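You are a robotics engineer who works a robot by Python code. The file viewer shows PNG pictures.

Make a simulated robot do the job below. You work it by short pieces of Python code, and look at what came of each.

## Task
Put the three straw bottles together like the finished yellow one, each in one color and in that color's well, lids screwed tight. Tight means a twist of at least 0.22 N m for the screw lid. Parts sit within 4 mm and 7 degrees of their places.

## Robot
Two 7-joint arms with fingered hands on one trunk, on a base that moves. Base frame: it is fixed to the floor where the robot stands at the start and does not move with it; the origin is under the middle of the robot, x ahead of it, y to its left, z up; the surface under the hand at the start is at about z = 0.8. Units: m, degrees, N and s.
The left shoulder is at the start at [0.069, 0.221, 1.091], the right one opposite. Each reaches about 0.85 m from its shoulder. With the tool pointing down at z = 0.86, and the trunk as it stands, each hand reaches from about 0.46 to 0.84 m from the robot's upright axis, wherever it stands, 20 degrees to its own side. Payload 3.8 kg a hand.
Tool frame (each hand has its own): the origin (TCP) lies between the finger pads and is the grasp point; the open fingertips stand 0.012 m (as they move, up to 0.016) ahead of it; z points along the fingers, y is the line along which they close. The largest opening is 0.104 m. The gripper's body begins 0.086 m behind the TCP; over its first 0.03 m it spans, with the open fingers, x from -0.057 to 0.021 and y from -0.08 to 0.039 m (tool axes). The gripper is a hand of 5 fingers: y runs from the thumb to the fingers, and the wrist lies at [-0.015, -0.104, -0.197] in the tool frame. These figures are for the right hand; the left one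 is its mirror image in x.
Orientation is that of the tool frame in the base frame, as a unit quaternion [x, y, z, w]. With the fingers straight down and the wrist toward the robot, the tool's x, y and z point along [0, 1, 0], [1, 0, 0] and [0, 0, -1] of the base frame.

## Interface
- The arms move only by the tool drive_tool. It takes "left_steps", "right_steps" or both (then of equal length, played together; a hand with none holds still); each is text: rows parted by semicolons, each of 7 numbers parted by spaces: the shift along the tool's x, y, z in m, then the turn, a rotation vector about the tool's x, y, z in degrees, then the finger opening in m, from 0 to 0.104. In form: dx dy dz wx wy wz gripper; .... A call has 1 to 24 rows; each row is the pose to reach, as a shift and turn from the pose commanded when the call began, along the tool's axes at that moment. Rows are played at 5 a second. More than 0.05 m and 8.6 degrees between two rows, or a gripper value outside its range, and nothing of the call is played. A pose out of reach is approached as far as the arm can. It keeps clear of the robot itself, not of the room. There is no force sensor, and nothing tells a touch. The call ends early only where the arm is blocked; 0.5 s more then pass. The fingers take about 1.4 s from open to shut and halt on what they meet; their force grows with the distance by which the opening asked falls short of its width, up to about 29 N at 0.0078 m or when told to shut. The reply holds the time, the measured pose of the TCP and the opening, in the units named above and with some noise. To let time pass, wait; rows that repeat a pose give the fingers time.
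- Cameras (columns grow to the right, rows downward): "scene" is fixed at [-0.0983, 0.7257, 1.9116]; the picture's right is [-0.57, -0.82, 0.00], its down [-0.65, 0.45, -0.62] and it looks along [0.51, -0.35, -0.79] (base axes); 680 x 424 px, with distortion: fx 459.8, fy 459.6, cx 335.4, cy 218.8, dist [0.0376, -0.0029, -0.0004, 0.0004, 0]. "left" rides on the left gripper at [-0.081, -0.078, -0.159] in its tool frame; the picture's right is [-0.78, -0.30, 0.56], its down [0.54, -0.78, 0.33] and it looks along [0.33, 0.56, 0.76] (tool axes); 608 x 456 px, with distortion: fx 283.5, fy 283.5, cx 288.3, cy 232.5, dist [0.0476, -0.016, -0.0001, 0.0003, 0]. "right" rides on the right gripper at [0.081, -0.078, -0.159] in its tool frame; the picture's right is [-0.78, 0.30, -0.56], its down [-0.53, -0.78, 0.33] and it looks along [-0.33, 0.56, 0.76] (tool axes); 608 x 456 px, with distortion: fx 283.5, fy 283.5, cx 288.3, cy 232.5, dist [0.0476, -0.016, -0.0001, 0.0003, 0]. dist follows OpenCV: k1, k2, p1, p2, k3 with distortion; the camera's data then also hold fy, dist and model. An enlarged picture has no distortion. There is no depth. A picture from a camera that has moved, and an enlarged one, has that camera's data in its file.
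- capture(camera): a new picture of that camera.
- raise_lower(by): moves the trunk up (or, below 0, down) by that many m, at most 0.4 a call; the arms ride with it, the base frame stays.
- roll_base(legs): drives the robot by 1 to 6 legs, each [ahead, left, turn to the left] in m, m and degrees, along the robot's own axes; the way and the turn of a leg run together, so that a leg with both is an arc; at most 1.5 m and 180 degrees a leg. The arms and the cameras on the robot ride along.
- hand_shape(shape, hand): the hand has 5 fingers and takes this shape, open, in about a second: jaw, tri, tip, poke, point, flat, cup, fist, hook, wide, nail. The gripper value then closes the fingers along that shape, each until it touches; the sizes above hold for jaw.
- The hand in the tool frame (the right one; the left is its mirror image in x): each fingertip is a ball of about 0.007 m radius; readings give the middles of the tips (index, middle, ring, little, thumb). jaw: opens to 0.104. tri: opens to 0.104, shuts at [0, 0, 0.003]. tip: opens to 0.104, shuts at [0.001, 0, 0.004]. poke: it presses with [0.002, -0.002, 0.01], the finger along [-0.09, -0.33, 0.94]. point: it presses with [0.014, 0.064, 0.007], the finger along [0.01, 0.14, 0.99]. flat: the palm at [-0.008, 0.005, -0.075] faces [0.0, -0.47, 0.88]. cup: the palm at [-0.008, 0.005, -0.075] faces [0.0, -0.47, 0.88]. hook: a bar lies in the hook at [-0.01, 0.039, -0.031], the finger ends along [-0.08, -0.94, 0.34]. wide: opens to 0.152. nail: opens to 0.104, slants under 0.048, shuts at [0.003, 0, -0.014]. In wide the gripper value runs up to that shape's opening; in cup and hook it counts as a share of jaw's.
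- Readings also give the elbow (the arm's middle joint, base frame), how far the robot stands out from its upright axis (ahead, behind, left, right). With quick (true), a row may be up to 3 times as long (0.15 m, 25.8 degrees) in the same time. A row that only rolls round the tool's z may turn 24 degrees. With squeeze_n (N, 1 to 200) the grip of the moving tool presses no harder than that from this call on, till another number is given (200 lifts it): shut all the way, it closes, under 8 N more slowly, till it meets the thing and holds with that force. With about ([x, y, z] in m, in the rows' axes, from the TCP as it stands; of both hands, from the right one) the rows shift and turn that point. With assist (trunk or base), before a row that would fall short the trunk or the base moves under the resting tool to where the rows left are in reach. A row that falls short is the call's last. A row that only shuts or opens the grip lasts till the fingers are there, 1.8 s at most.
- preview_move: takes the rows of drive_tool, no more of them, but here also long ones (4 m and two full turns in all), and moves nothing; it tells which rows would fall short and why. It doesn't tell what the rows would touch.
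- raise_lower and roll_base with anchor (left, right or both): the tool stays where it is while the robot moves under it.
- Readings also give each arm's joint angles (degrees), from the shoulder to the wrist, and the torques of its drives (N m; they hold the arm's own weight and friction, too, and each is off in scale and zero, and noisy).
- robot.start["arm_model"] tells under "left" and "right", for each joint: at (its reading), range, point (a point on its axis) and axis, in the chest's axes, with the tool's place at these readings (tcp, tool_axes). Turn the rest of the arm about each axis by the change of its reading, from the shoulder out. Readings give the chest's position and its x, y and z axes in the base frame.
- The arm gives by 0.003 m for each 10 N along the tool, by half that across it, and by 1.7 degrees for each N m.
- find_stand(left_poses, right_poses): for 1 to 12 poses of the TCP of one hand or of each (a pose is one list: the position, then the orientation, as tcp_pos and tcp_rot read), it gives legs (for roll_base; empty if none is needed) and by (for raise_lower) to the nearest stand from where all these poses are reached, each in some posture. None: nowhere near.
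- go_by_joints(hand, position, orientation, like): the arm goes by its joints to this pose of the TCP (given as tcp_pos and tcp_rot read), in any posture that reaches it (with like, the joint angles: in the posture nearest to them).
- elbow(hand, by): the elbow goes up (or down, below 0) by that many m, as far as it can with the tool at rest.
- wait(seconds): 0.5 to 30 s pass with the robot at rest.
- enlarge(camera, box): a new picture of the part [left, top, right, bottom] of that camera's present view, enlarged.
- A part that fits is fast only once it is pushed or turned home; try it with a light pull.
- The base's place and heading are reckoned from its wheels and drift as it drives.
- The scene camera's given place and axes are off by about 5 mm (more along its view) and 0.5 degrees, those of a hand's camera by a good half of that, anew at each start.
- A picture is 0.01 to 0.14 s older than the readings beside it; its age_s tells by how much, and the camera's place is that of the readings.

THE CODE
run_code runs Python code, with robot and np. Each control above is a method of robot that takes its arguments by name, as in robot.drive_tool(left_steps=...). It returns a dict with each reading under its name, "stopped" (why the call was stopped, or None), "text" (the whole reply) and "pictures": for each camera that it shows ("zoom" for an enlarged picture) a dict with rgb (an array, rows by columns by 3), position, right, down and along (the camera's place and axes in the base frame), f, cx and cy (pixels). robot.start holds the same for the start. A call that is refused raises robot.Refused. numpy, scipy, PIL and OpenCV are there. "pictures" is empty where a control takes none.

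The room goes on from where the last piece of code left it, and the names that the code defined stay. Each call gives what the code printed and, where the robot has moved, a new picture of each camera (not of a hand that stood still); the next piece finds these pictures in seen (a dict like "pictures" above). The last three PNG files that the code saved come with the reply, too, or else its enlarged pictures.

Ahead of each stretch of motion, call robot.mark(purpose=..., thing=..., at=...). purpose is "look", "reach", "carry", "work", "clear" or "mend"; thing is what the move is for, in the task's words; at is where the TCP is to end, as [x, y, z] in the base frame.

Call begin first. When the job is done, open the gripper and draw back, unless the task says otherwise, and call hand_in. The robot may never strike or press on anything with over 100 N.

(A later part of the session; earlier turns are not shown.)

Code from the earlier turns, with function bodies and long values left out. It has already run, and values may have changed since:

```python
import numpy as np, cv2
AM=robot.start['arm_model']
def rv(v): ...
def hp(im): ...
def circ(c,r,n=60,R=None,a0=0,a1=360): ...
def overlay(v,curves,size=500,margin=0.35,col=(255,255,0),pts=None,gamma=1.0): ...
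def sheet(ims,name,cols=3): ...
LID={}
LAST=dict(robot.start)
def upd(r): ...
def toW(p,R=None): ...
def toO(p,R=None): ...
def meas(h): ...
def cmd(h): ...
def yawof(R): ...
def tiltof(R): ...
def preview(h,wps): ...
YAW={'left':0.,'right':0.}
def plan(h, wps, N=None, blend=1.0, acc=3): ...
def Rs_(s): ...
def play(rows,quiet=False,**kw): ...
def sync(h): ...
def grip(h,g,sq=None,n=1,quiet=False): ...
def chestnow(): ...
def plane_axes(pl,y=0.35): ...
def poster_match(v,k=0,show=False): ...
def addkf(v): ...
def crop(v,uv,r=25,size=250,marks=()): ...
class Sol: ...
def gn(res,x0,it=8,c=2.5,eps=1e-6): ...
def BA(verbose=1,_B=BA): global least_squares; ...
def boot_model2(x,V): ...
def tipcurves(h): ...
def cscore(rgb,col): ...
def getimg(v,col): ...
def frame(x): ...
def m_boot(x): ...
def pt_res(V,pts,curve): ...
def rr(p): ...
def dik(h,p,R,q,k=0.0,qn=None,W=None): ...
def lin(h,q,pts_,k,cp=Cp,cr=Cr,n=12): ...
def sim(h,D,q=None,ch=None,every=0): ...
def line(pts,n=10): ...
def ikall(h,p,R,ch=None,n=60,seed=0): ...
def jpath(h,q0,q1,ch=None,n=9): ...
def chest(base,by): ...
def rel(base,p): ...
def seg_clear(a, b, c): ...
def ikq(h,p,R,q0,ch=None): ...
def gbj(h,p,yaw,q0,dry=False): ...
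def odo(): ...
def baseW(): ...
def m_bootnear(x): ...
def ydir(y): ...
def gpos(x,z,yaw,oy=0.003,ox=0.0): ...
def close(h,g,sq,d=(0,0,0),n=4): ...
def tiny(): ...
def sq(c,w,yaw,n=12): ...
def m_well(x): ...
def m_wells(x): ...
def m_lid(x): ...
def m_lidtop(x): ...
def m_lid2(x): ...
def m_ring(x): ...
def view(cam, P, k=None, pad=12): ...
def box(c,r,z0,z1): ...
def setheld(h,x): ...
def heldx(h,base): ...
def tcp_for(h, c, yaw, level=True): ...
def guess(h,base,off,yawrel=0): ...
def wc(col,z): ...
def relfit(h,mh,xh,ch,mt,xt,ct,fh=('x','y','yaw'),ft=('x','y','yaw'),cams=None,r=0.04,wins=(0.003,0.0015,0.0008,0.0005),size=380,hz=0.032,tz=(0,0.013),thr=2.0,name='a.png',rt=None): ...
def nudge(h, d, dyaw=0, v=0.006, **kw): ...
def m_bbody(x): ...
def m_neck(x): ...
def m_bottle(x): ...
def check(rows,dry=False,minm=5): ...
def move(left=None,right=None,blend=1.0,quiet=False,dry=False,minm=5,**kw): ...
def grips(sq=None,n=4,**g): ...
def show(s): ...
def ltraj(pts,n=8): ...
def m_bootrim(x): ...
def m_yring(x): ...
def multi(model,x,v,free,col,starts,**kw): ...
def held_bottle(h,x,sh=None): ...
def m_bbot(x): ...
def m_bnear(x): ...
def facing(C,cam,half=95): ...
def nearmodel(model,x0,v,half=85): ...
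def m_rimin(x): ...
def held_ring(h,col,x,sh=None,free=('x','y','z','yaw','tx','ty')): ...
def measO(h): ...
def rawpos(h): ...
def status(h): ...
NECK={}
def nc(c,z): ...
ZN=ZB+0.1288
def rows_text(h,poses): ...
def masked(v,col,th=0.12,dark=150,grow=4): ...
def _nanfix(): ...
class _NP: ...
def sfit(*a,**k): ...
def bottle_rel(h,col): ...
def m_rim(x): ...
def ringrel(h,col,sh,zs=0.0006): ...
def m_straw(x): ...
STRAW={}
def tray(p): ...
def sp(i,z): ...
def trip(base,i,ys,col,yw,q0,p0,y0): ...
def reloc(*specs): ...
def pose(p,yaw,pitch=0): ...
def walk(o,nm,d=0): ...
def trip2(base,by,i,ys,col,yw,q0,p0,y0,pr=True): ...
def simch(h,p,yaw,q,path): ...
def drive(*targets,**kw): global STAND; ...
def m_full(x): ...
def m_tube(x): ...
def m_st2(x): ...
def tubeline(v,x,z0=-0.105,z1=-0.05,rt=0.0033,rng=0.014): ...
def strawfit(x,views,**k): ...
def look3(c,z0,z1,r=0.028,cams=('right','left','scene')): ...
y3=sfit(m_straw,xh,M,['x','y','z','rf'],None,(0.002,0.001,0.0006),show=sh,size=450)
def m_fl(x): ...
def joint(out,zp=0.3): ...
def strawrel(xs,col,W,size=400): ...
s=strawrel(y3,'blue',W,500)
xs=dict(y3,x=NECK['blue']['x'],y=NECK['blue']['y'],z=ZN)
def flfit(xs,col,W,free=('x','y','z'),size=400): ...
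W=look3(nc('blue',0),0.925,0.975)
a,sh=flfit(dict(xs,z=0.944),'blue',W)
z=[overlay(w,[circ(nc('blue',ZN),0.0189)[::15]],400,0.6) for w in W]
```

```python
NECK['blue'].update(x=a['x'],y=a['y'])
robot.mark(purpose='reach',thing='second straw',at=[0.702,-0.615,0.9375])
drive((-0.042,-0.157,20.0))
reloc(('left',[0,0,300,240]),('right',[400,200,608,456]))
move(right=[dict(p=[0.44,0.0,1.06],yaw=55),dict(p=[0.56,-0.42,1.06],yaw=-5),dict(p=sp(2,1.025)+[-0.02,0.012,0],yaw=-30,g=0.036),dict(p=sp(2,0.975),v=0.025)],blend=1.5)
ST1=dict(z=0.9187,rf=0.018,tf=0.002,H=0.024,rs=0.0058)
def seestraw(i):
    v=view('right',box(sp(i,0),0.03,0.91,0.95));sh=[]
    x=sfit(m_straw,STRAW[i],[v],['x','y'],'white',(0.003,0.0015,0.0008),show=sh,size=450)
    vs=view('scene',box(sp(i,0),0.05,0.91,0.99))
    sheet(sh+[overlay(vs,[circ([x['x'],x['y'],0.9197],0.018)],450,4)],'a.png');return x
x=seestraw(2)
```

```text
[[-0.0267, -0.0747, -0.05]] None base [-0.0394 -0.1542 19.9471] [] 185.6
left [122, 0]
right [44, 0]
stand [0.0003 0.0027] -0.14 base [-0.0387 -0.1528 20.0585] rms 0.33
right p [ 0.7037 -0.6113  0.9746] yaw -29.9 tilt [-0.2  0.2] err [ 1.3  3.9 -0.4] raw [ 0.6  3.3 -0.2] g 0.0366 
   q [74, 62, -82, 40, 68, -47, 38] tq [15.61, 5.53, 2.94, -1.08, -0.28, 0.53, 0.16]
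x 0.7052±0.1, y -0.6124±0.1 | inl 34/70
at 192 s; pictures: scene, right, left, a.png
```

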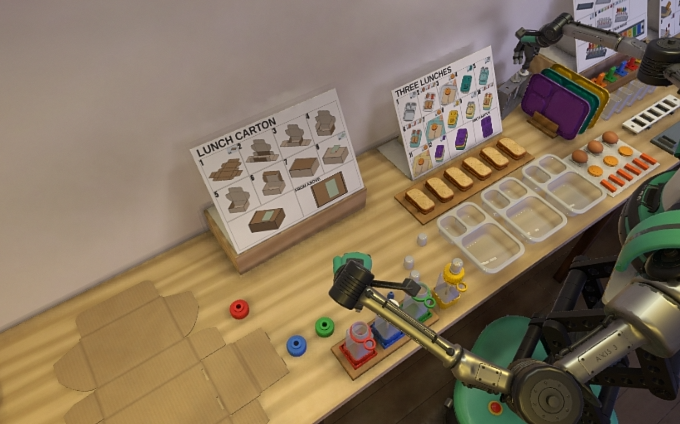

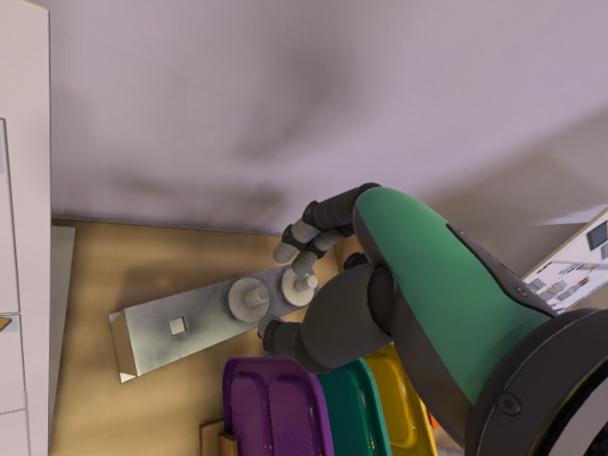

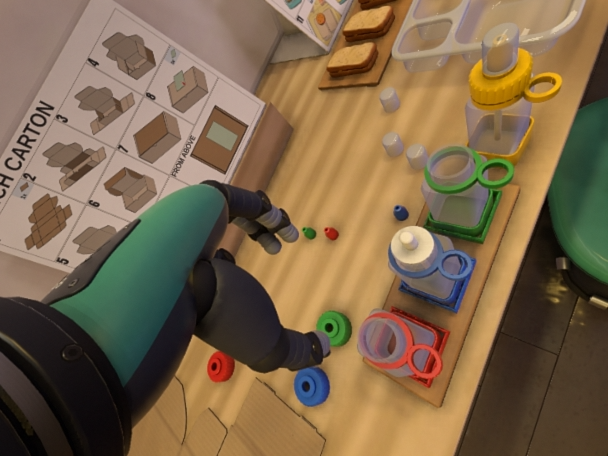

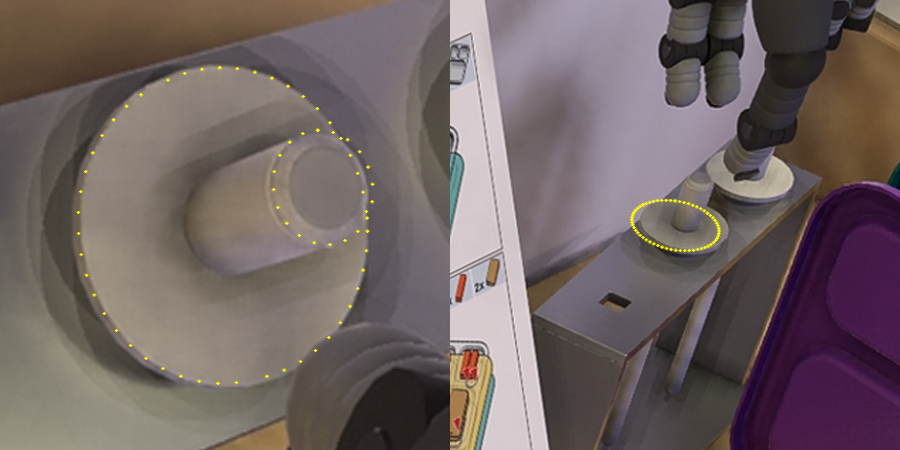

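```python
STRAW[2]=x
move(right=[dict(p=gpos(x,0.9375,-30,oy=-0.0005)+[-0.0005,-0.0018,0],v=0.015)])
x=seestraw(2);print('straw-TCP',((np.array([x['x'],x['y']])-meas('right')[0][:2])*1e3).round(1))
```

```text
right p [ 0.7035 -0.6092  0.9387] yaw -30.0 tilt [-0.1  0.1] err [-0.8  4.7  1.2] raw [-0.5  4.2  0.8] g 0.0366 
   q [70, 58, -81, 34, 70, -42, 37] tq [16.22, 6.27, 2.82, -1.7, -0.17, 0.43, 0.18]
x 0.7050±0.1, y -0.6120±0.1 | inl 31/70
straw-TCP [ 1.4 -2.7]
at 194 s; pictures: scene, right, a.png
```

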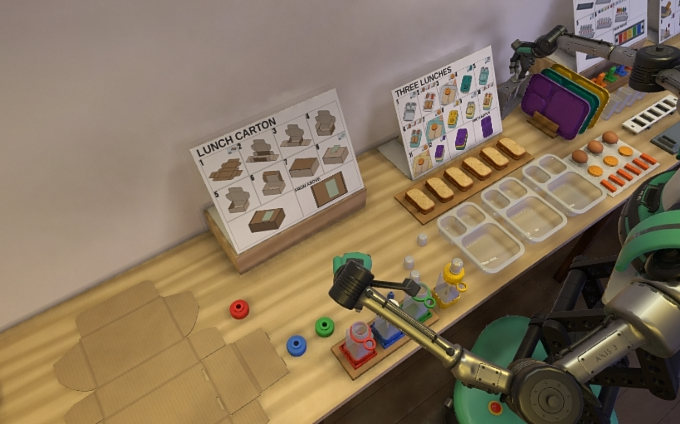

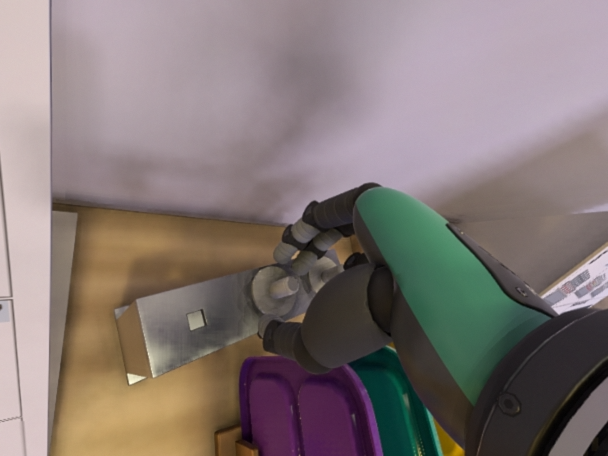

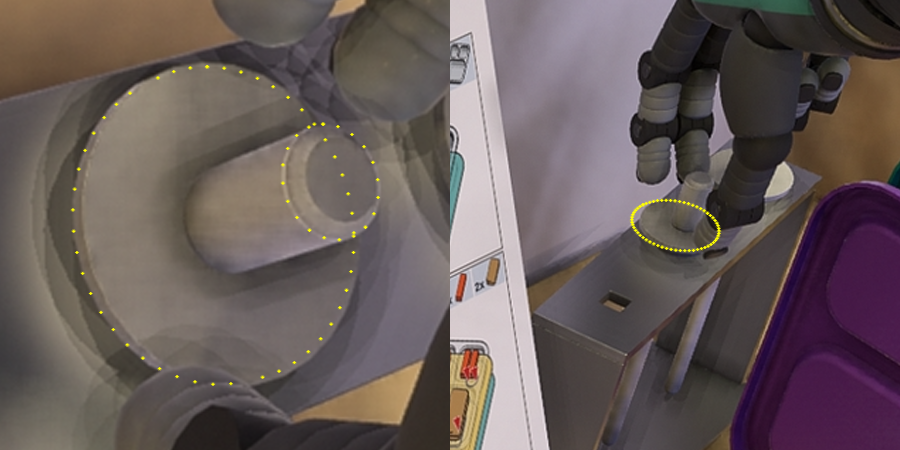

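```python
close('right',0.0,8,d=(0.001,-0.003,-0.0005))
x1=seestraw(2);setheld('right',x1)
print('straw-TCP',((np.array([x1['x'],x1['y']])-meas('right')[0][:2])*1e3).round(1))
```

```text
right p [ 0.7053 -0.614   0.9389] yaw -30.0 tilt [-0.2  0.2] err [0.  2.9 1.9] raw [0.3 3.  1.2] g 0.0055 
   q [70, 57, -81, 31, 71, -42, 35] tq [16.1, 5.29, 2.22, -1.78, -0.21, 0.48, 0.2]
   tips [[0.0085, 0.0066, 0.0043], [-0.0083, 0.0079, 0.0033], [0.0002, -0.0111, 0.0033]]
x 0.7042±0.1, y -0.6129±0.1 | inl 30/70
in hand [ 0.3 -1.6 21.1] axis [0.2 0.2] yaw rel 30.0
straw-TCP [-1.1  1.1]
at 197 s; pictures: scene, right, a.png
```

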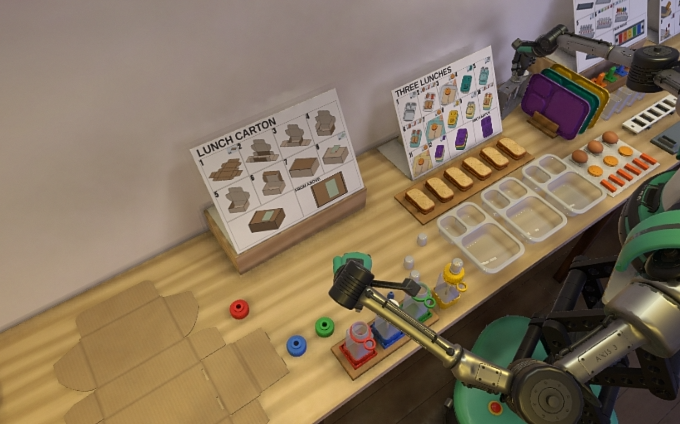

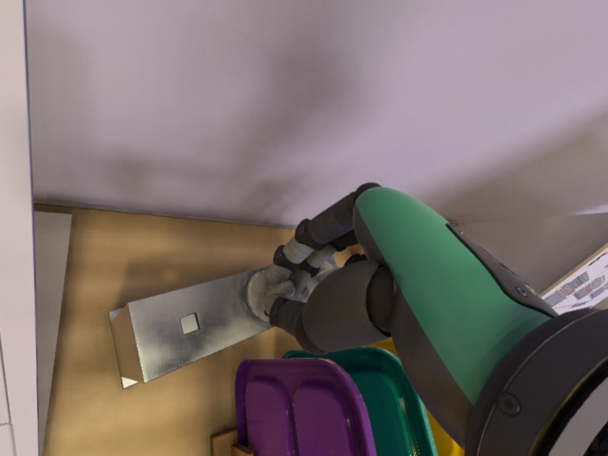

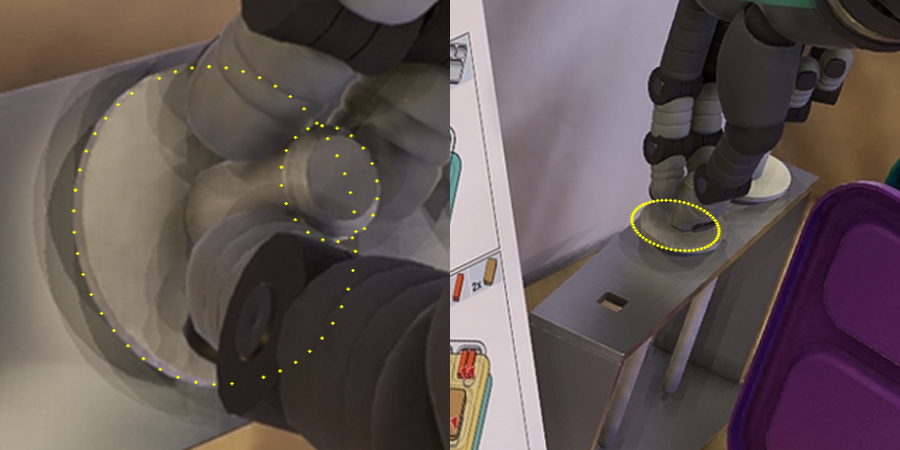

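```python
robot.mark(purpose='carry',thing='second straw to the green bottle',at=[0.245,0.243,0.965])
move(right=[dict(d=[-0.001,0.002,0.02],v=0.01),dict(d=[-0.001,0,0.12],v=0.025)])
xh=heldx('right',x1);c=[xh['x'],xh['y']]
v=view('right',box(c,0.03,xh['z']-0.12,xh['z']+0.03));vs=view('scene',box(c,0.03,xh['z']-0.14,xh['z']+0.03))
sheet([overlay(v,m_full(xh),600,0.3),overlay(vs,m_full(xh),600,0.3)],'a.png')
```

```text
right p [ 0.7026 -0.6101  1.077 ] yaw -30.1 tilt [-0.2  0.2] err [-0.7  4.8 -0. ] raw [0.3 2.4 0.8] g 0.0036 
   q [86, 66, -82, 47, 66, -59, 36] tq [14.78, 2.37, 3.91, -1.05, -0.2, 0.56, 0.14]
at 199 s; pictures: scene, right, a.png
```

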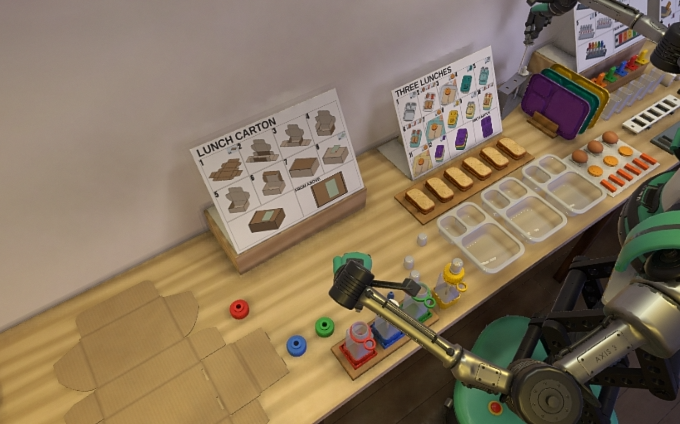

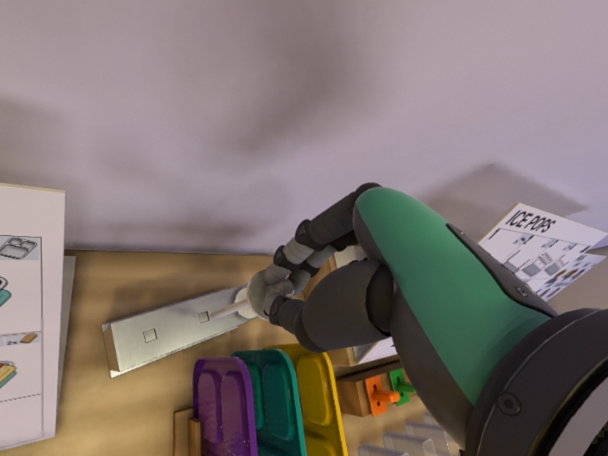

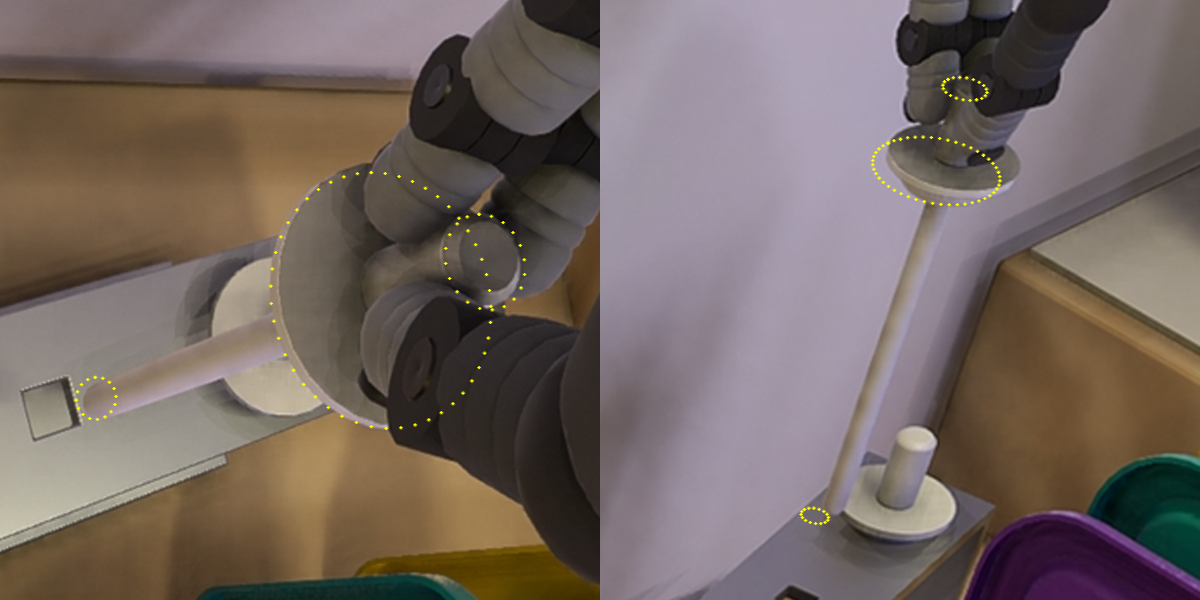

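```python
move(right=[dict(p=[0.62,-0.54,1.083],yaw=-20),dict(p=[0.54,-0.37,1.085],yaw=10),dict(p=[0.44,-0.02,1.095],yaw=62),dict(p=nc('green',1.095)+[0.03,-0.025,0],yaw=85),dict(p=nc('green',1.093)+[0,-0.001,0],v=0.02)],blend=1.5)
def overbottle(col):
    xh=heldx('right',dict(x1,rf=0.018,tf=0.0015));c=[xh['x'],xh['y']]
    W=look3(c,0.93,xh['z']+0.03,0.03);sh=[]
    y=strawfit(xh,W,z0=-0.10,z1=-0.06)
    y2=sfit(m_fl,y,[masked(w,'green',dark=170,grow=2) for w in W[:1]],['x','y'],None,(0.002,0.001,0.0006));ns=[]
    for w in W:
        print(w['cam']);ns.append(sfit(m_neck,NECK[col],[w],['x','y'],None,(0.003,0.002,0.001,0.0006)))
    sheet([overlay(w,m_full(y2)+[circ([n['x'],n['y'],ZN],0.0159)],500,0.2) for w,n in zip(W,ns)],'a.png');return y2,ns
y2,ns=overbottle('green')
```

```text
right p [0.2455 0.247  1.0937] yaw 85.2 tilt [-0.   0.3] err [0.5 4.6 0.7] raw [-0.9  4.8 -0.8] g 0.0047 
   q [91, -10, -86, 73, 76, -58, 20] tq [16.9, 0.88, 6.04, -0.58, -0.21, 0.67, 0.2]
scores [np.float64(22.5), np.float64(12.3), np.float64(16.6)]
[ 0.2446  0.2452 -2.754   4.4622] [ 0.5 -0.2  0.9  2.  -1.8 -0.3  1.2  0.5]
x 0.2444±0.0, y 0.2464±0.0 | inl 39/91
right
x 0.2449±0.0, y 0.2417±0.0 | inl 71/82
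left
x 0.2443±0.0, y 0.2411±0.0 | inl 71/82
scene
x 0.2437±0.1, y 0.2412±0.1 | inl 50/82
at 206 s; pictures: scene, right, a.png
```

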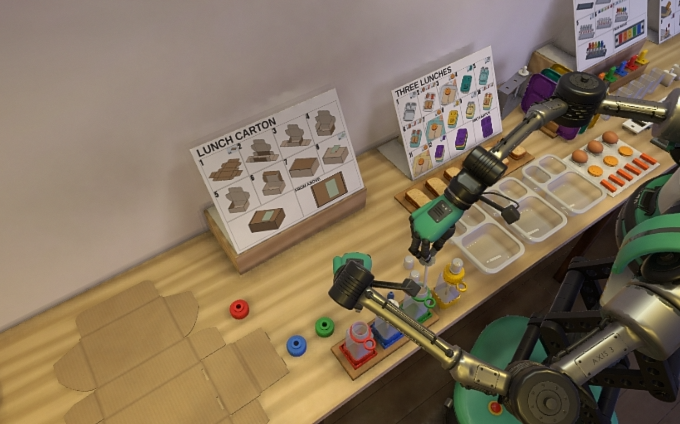

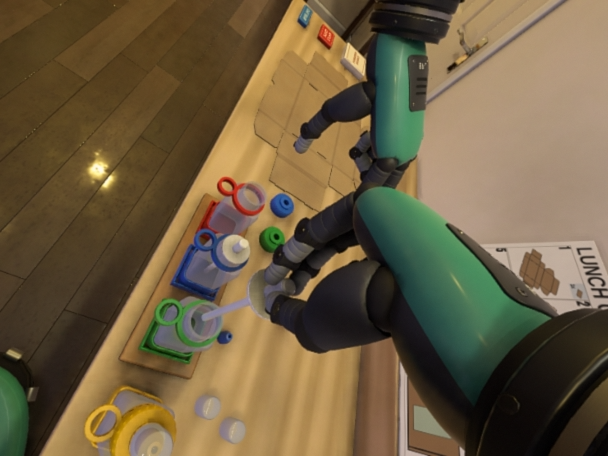

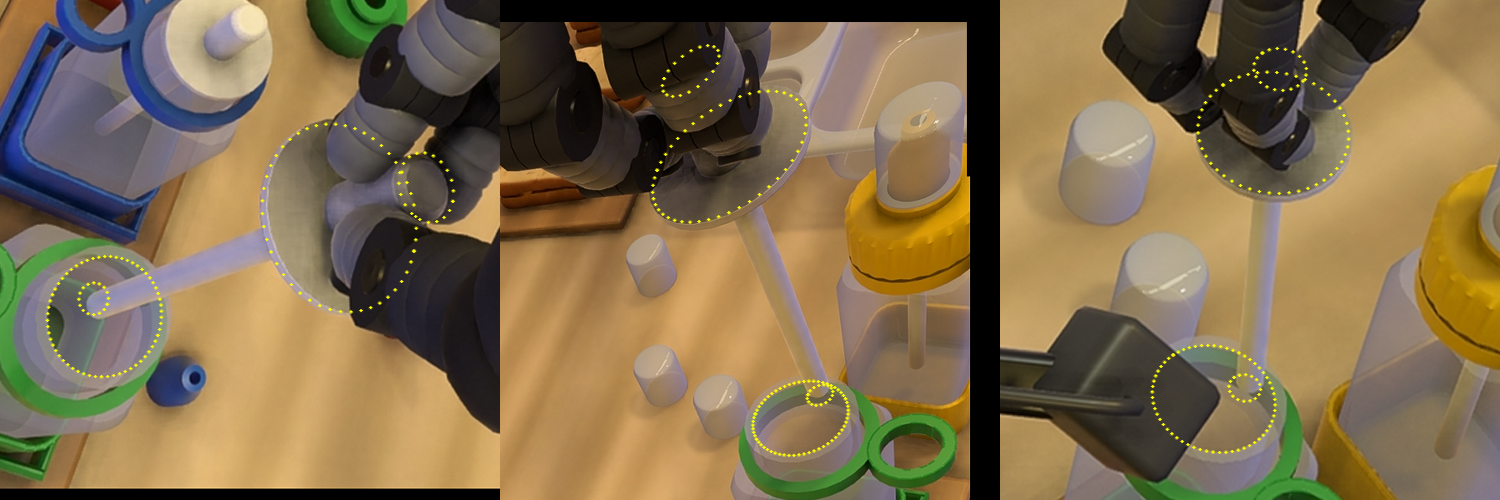

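```python
NECK['green'].update(x=0.2446,y=0.2414)
y2=dict(y2,x=0.2451,y=0.2464,z=y2['z']-0.001);setheld('right',y2)
e=np.array([0,-0.003,0])
a=tcp_for('right',nc('green',1.06)+e,85);b=tcp_for('right',nc('green',0.958)+e,85)
move(right=[dict(a,v=0.01,w=2.5),dict(b,v=0.022)])
xh=heldx('right',y2);W=look3([xh['x'],xh['y']],0.925,0.99)
y3=sfit(m_fl,xh,[masked(w,'green',th=0.3,dark=170,grow=2) for w in W],['x','y','z'],None,(0.002,0.001,0.0006))
s=strawrel(y3,'green',W,500)
```

```text
in hand [ 0.3 -0.7 22.1] axis [-3.9  3.1] yaw rel 30.0
right p [0.2435 0.2432 0.978 ] yaw 85.2 tilt [-3.1 -3.9] err [ 0.2  5.3 -2.1] raw [ 0.3  3.7 -2.1] g 0.0047 
   q [77, -8, -93, 76, 56, -50, 26] tq [17.53, -1.76, 6.17, 0.71, -0.21, 0.5, 0.19]
x 0.2439±0.0, y 0.2434±0.0, z 0.9589±0.1 | inl 84/273
right
x 0.2441±0.0, y 0.2439±0.0 | inl 32/55
x 0.2434±0.0, y 0.2425±0.1 | inl 29/30
    [-0.61 -1.45] [0.6  0.47]
left
x 0.2442±0.0, y 0.2435±0.0 | inl 41/55
x 0.2443±0.1, y 0.2411±0.1 | inl 26/30
    [ 0.09 -2.38] [ 0.31 -0.58]
scene
x 0.2436±0.1, y 0.2432±0.1 | inl 23/55
x 0.2438±0.1, y 0.2410±0.2 | inl 16/30
    [ 0.15 -2.18] [ 0.36 -0.51]
joint: shift mm [-0.35 -1.89] held higher by -0.54
at 208 s; pictures: scene, right, a.png
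```

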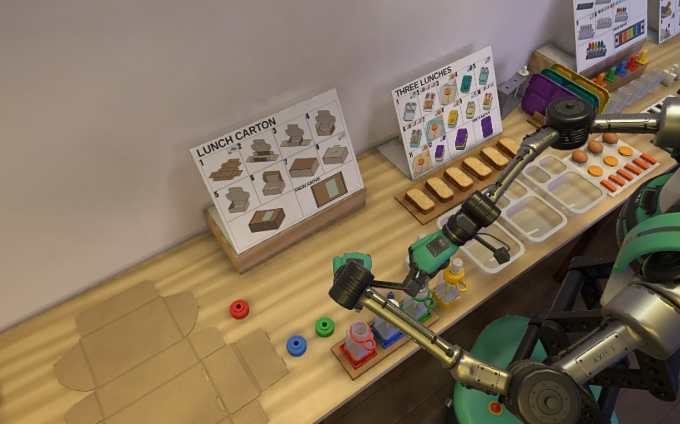

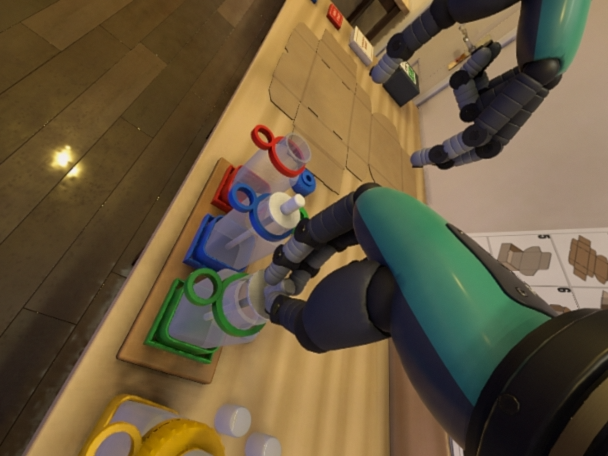

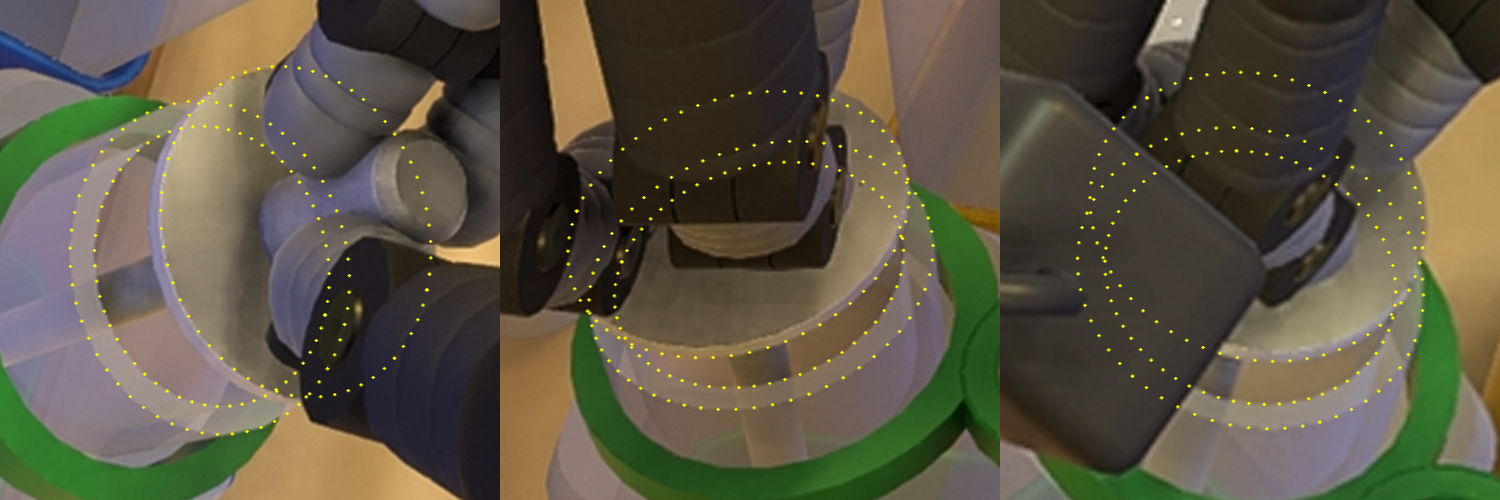

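```python
nudge('right',[-0.0004,-0.0016,-0.0152],v=0.004)
xs=dict(y3,x=NECK['green']['x'],y=NECK['green']['y'],z=0.944,tx=0,ty=0)
W=look3([xs['x'],xs['y']],0.925,0.975)
a,sh=flfit(xs,'green',W)
sheet(sh+[overlay(w,[circ(nc('green',ZN),0.0189)[::15]],400,0.3) for w in W],'a.png')
```

```text
right p [0.2426 0.2409 0.9651] yaw 85.3 tilt [-3.1 -4.1] err [-0.3  4.6  0.2] raw [-1.3  4.1  0.4] g 0.0047 
   q [76, -8, -94, 76, 54, -49, 27] tq [15.95, -2.46, 5.72, 0.12, -0.26, 0.51, 0.12]
x 0.2438±0.1, y 0.2413±0.0, z 0.9446±0.1 | inl 55/273
at 210 s; pictures: scene, right, a.png
```

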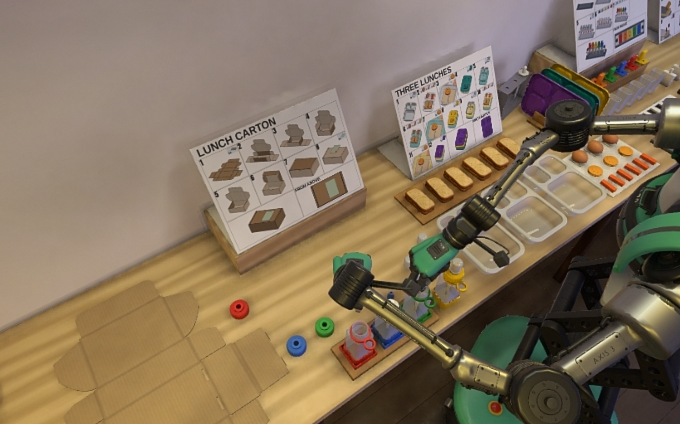

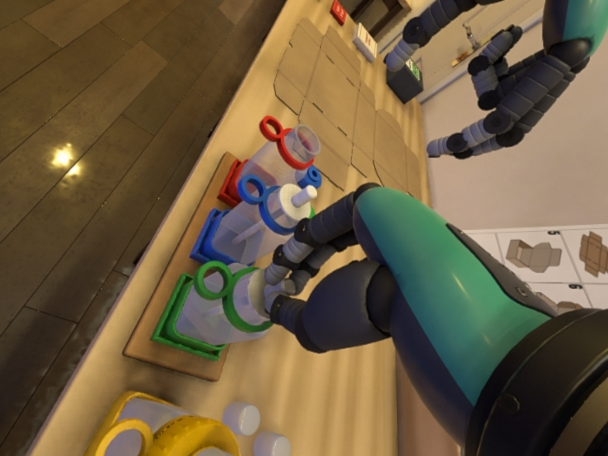

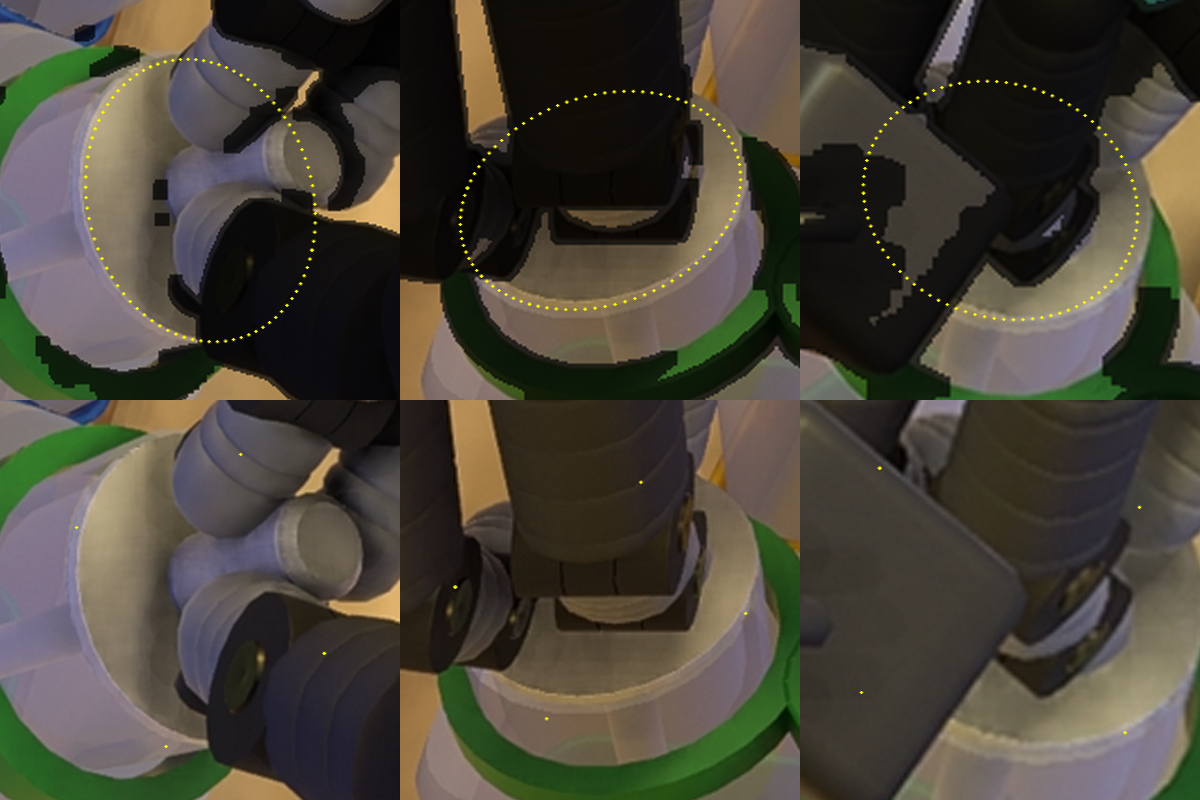

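```python
robot.mark(purpose='clear',thing='second straw',at=[0.275,0.215,1.05])
grips(right=0.034,n=3)
move(right=[dict(d=[0,0,0.03],v=0.015),dict(p=[0.275,0.21,1.05],yaw=78,tilt=(0,0),g=0.036)])
W=look3(nc('green',0),0.925,0.975)
a,sh=flfit(dict(xs,z=0.944),'green',W)
z=[overlay(w,[circ(nc('green',ZN),0.0189)[::15]],400,0.6) for w in W]
sheet(sh+z,'a.png')
```

```text
right p [0.2431 0.2399 0.9634] yaw 85.2 tilt [-3.1 -4.1] err [ 0.2  3.6 -1.5] raw [ 0.3  3.7 -1. ] g 0.0328 
   q [76, -8, -94, 76, 54, -49, 27] tq [16.72, -2.2, 6.01, 0.29, -0.21, 0.59, 0.14]
right p [0.277  0.2138 1.0503] yaw 78.1 tilt [-0.2 -0.2] err [2.  3.8 0.3] raw [1.6 3.5 0.2] g 0.0346 
   q [82, -2, -84, 81, 63, -60, 28] tq [17.89, -1.12, 6.04, -0.35, -0.12, 0.47, 0.16]
x 0.2439±0.0, y 0.2404±0.0, z 0.9444±0.1 | inl 95/273
at 213 s; pictures: scene, right, a.png
```

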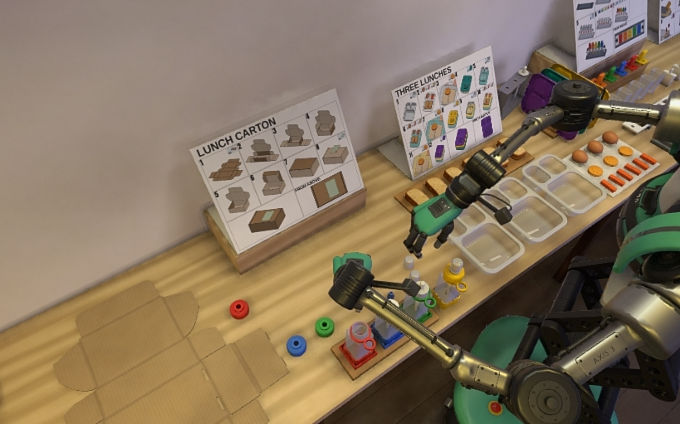

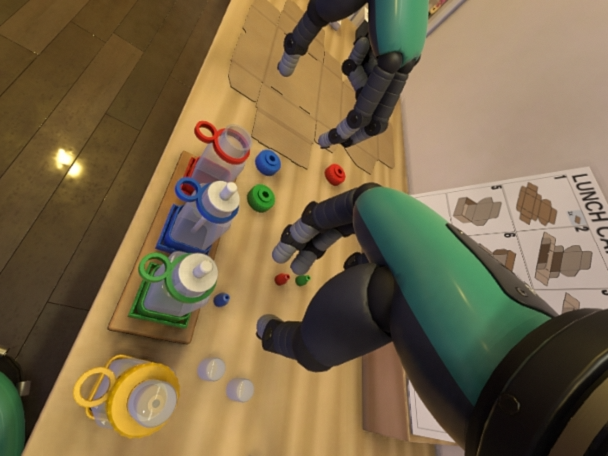

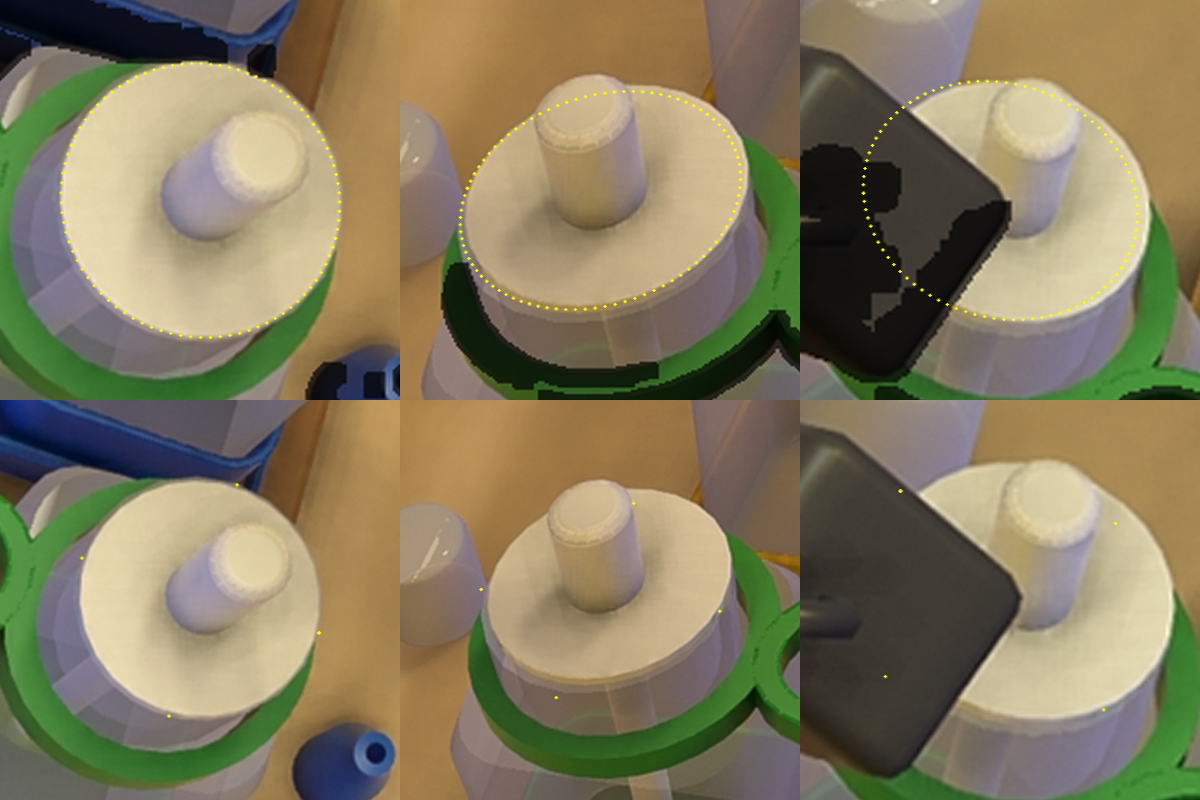

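```python
NECK['green'].update(x=0.2437,y=0.2400)
robot.mark(purpose='reach',thing='third straw',at=[0.712,-0.667,0.9375])
drive((-0.042,-0.238,20.0))
reloc(('left',[0,0,300,300]),('right',[400,200,608,456]))
move(right=[dict(p=[0.44,-0.08,1.06],yaw=55),dict(p=[0.57,-0.49,1.06],yaw=-5),dict(p=sp(3,1.03)+[-0.015,0.02,0],yaw=-30,g=0.036),dict(p=sp(3,0.978),v=0.025)],blend=1.5)
x=seestraw(3);print('straw-TCP',((np.array([x['x'],x['y']])-meas('right')[0][:2])*1e3).round(1))
```

```text
[[-0.0326, -0.0783, 0.04]] None base [-0.045  -0.2396 19.9585] [] 214.9
left [94, 25]
right [41, 0]
stand [-0.0004  0.0022] -0.2 base [-0.0459 -0.2401 19.903 ] rms 0.4
right p [ 0.7124 -0.6672  0.9789] yaw -30.1 tilt [-0.1 -0. ] err [0.5 0.2 0.9] raw [0.5 0.6 0.1] g 0.0348 
   q [72, 58, -74, 40, 61, -51, 41] tq [17.5, 4.97, 3.32, -0.83, -0.39, 0.36, 0.13]
x 0.7127±0.1, y -0.6675±0.1 | inl 36/70
straw-TCP [ 0.3 -0.3]
at 221 s; pictures: scene, right, left, a.png
```

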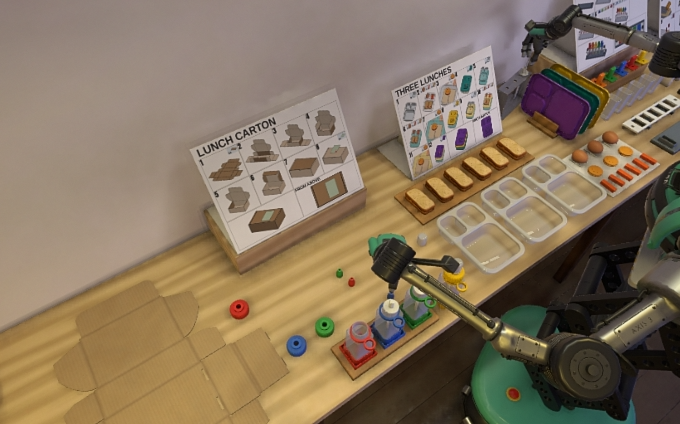

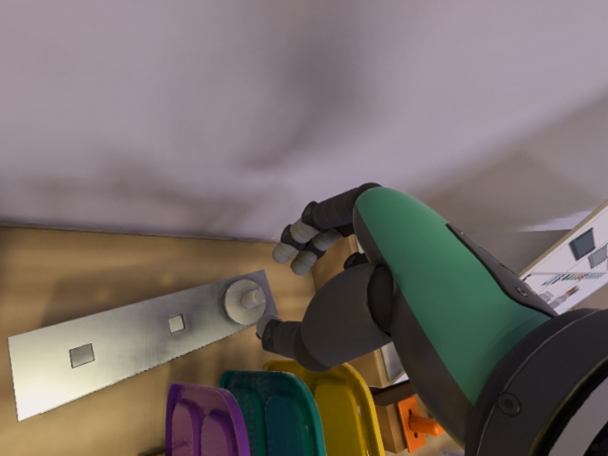

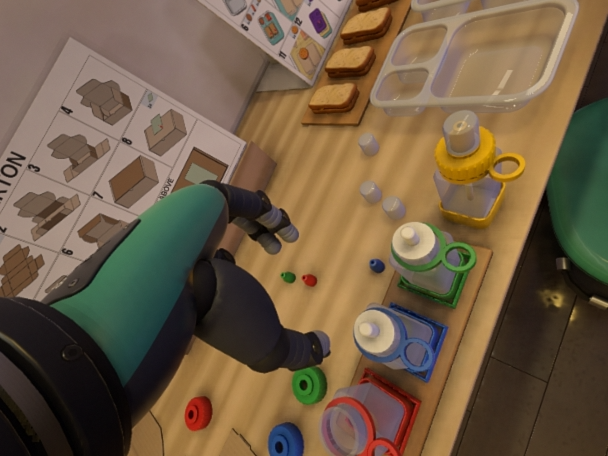

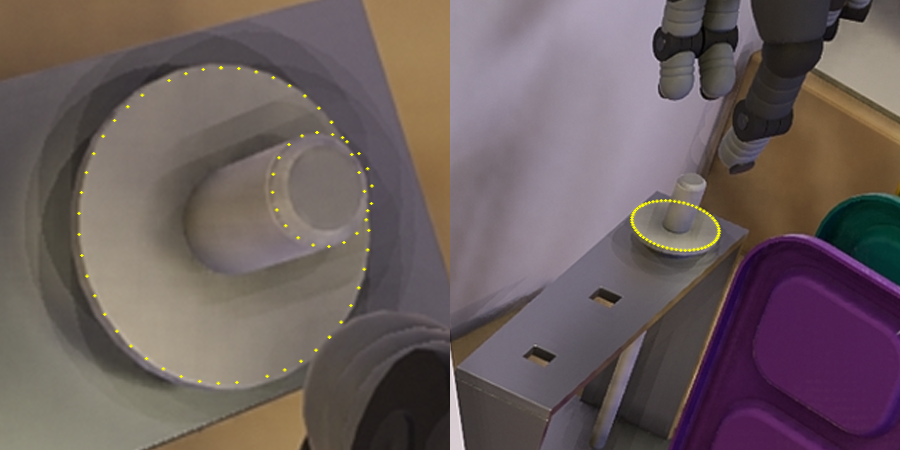

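```python
STRAW[3]=x
move(right=[dict(p=gpos(x,0.937,-30,oy=0.0005),v=0.015)])
x=seestraw(3);d=np.array([x['x'],x['y']])-meas('right')[0][:2];print('straw-TCP',(d*1e3).round(1))
assert np.linalg.norm(d)<0.003
close('right',0.0,11)
x1=seestraw(3);setheld('right',x1)
robot.mark(purpose='carry',thing='third straw to the red bottle',at=[0.245,0.423,0.965])
move(right=[dict(d=[0,0,0.02],v=0.01),dict(d=[-0.001,0,0.125],v=0.025)])
xh=heldx('right',x1);c=[xh['x'],xh['y']]
v=view('right',box(c,0.03,xh['z']-0.12,xh['z']+0.03));vs=view('scene',box(c,0.03,xh['z']-0.14,xh['z']+0.03))
sheet([overlay(v,m_full(xh),600,0.3),overlay(vs,m_full(xh),600,0.3)],'a.png')
```

```text
right p [ 0.7141 -0.6674  0.9379] yaw -30.2 tilt [-0.2 -0. ] err [0.9 0.3 0.9] raw [1.5 0.4 0.4] g 0.0348 
   q [69, 53, -73, 31, 62, -45, 38] tq [16.98, 5.79, 2.58, -0.48, -0.36, 0.58, 0.2]
x 0.7130±0.1, y -0.6665±0.1 | inl 29/70
straw-TCP [-1.1  0.9]
right p [ 0.7142 -0.6673  0.9382] yaw -30.2 tilt [-0.3 -0. ] err [1.  0.4 1.2] raw [1.6 0.5 0.7] g 0.007 
   q [69, 53, -73, 31, 62, -45, 38] tq [16.96, 5.98, 2.26, -0.74, -0.18, 0.41, 0.12]
   tips [[0.0075, 0.0081, 0.0044], [-0.0083, 0.009, 0.0028], [0.0009, -0.0089, 0.0018]]
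x 0.7148±0.1, y -0.6676±0.1 | inl 25/70
in hand [ 0.   0.6 20.9] axis [-0.   0.3] yaw rel 30.2
right p [ 0.7134 -0.6645  1.083 ] yaw -30.2 tilt [-0.2 -0. ] err [1.3 3.3 1. ] raw [1.  2.6 1.3] g 0.0078 
   q [86, 62, -76, 46, 60, -63, 38] tq [16.81, 1.51, 3.91, -0.48, -0.29, 0.42, 0.13]
at 228 s; pictures: scene, right, a.png
```

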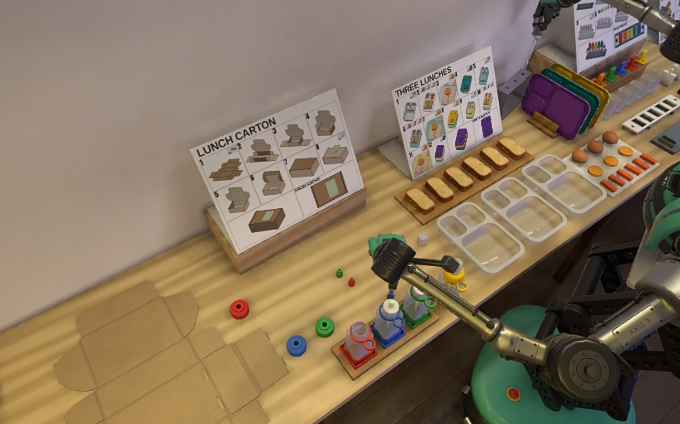

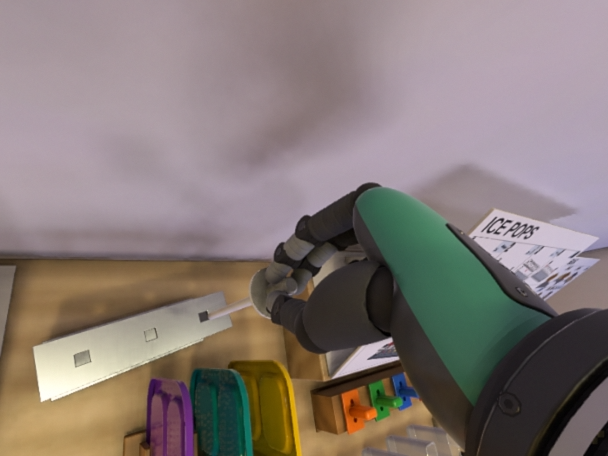

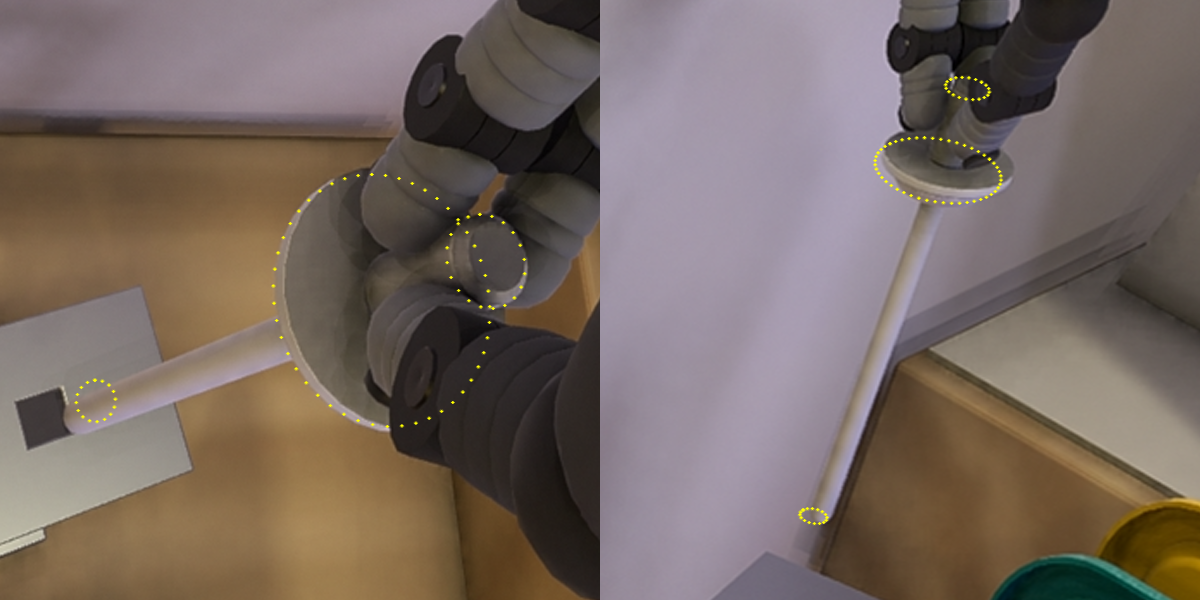

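```python
import time
print([ (r[0],r[1]) for r in AM['left']['range']])
qL=np.array(LAST['left_joint angles']);b3=baseW();pL,_=meas('left');pLrel=rv([0,0,-np.radians(b3[2])])@(pL-[b3[0],b3[1],0]);yLrel=YAW['left']-b3[2]
print(pLrel,yLrel,qL)
def lp(c,z): return np.array([LID[c]['x'],LID[c]['y'],z])
def spin(h,p,ya,yb,q,ch,mm=10):
    # turn till the margin is used up
    y=ya;st=np.sign(yb-ya)*7.5
    while (yb-y)*st>0:
        s=sim(h,np.array([np.r_[p,y+st,0,0,0]]),q,ch)
        if s['margin']<mm or s['err']>0.001 or s['j4']<28 or np.abs(s['q']-q).max()>20 or s['elbow'][2]<1.03: return y,q,s
        q=s['q'];y+=st
    return y,q,s
t=time.time()
for by in(0.17,0.24):
  for bx in(-0.06,-0.10,-0.14):
    for byy in(0.17,0.25):
        base=(bx,byy,0);ch=chest(base,by);out=[]
        for c in('red','blue','green'):
            s=sim('left',ltraj([(rel(base,pLrel),yLrel),(lp(c,0.9),-10),(lp(c,0.817),-10)]),qL,ch)
            s2=sim('left',ltraj([(lp(c,0.817),-10),(lp(c,0.98),-10),(nc(c,1.0),-10),(nc(c,0.948),-10)]),s['q'],ch)
            ya,q,sa=spin('left',nc(c,0.948),-10,150,s2['q'],ch);yb,q,sb=spin('left',nc(c,0.948),ya,-330,q,ch)
            out.append('%s j4 %d m%d e%.3f [%d j%d, %d j%d]'%(c[0],s['j4'],min(s['margin'],s2['margin']),s['err'],ya,sa['j'],yb,sb['j']))
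        print(by,base,' | '.join(out))
print(time.time()-t)
```

```text
[(-66.0, 170.0), (-23.0, 147.0), (-147.0, 147.0), (2.0, 144.0), (-164.0, 164.0), (-115.0, 115.0), (-172.0, 172.0)]
[0.4895 0.4158 1.0524] -59.834899883602716 [ 40.   62.8 -20.2  77.6  96.2 -86.1 -58.8]
0.17 (-0.06, 0.17, 0) r j4 55 m0 e0.000 [-10 j4, -10 j4] | b j4 86 m0 e0.056 [-10 j4, -10 j4] | g j4 88 m0 e0.000 [-10 j4, -10 j4]
0.17 (-0.06, 0.25, 0) r j4 68 m0 e0.000 [-10 j4, -10 j4] | b j4 88 m0 e0.000 [-10 j4, -10 j4] | g j4 90 m3 e0.000 [-10 j6, -10 j4]
0.17 (-0.1, 0.17, 0) r j4 34 m0 e0.000 [-10 j4, -10 j4] | b j4 85 m0 e0.000 [-10 j4, -10 j4] | g j4 87 m2 e0.000 [-10 j4, -10 j4]
0.17 (-0.1, 0.25, 0) r j4 53 m0 e0.000 [-10 j4, -10 j4] | b j4 87 m2 e0.000 [-10 j4, -10 j4] | g j4 89 m9 e0.000 [-10 j6, -167 j6]
0.17 (-0.14, 0.17, 0) r j4 2 m0 e1.173 [-10 j1, -10 j1] | b j4 84 m5 e0.000 [-10 j4, -145 j6] | g j4 86 m10 e0.000 [12 j6, -152 j6]
0.17 (-0.14, 0.25, 0) r j4 28 m5 e0.000 [-10 j4, -10 j4] | b j4 85 m9 e0.000 [12 j6, -152 j6] | g j4 87 m14 e0.000 [5 j6, -160 j6]
0.24 (-0.06, 0.17, 0) r j4 25 m0 e0.000 [-10 j4, -10 j4] | b j4 81 m0 e0.000 [-10 j4, -10 j4] | g j4 83 m3 e0.000 [27 j6, -182 j6]
0.24 (-0.06, 0.25, 0) r j4 48 m0 e0.000 [-10 j4, -10 j4] | b j4 83 m3 e0.000 [27 j6, -2 j4] | g j4 85 m10 e0.000 [20 j6, -190 j6]
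0.24 (-0.1, 0.17, 0) r j4 2 m0 e1.481 [-10 j1, -10 j1] | b j4 80 m5 e0.000 [42 j6, -160 j6] | g j4 82 m10 e0.000 [27 j6, -175 j6]
0.24 (-0.1, 0.25, 0) r j4 12 m5 e0.000 [35 j6, -175 j6] | b j4 82 m9 e0.000 [35 j6, -175 j6] | g j4 83 m17 e0.000 [27 j6, -182 j6]
0.24 (-0.14, 0.17, 0) r j4 2 m0 e1.510 [-10 j1, -10 j1] | b j4 76 m12 e0.000 [42 j6, -160 j6] | g j4 80 m16 e0.000 [35 j6, -167 j6]
0.24 (-0.14, 0.25, 0) r j4 2 m0 e1.112 [-10 j1, -10 j1] | b j4 80 m16 e0.000 [35 j6, -167 j6] | g j4 82 m24 e0.000 [27 j6, -175 j6]
8.717276334762573
at 228 s; pictures: none, as the robot has not moved
```

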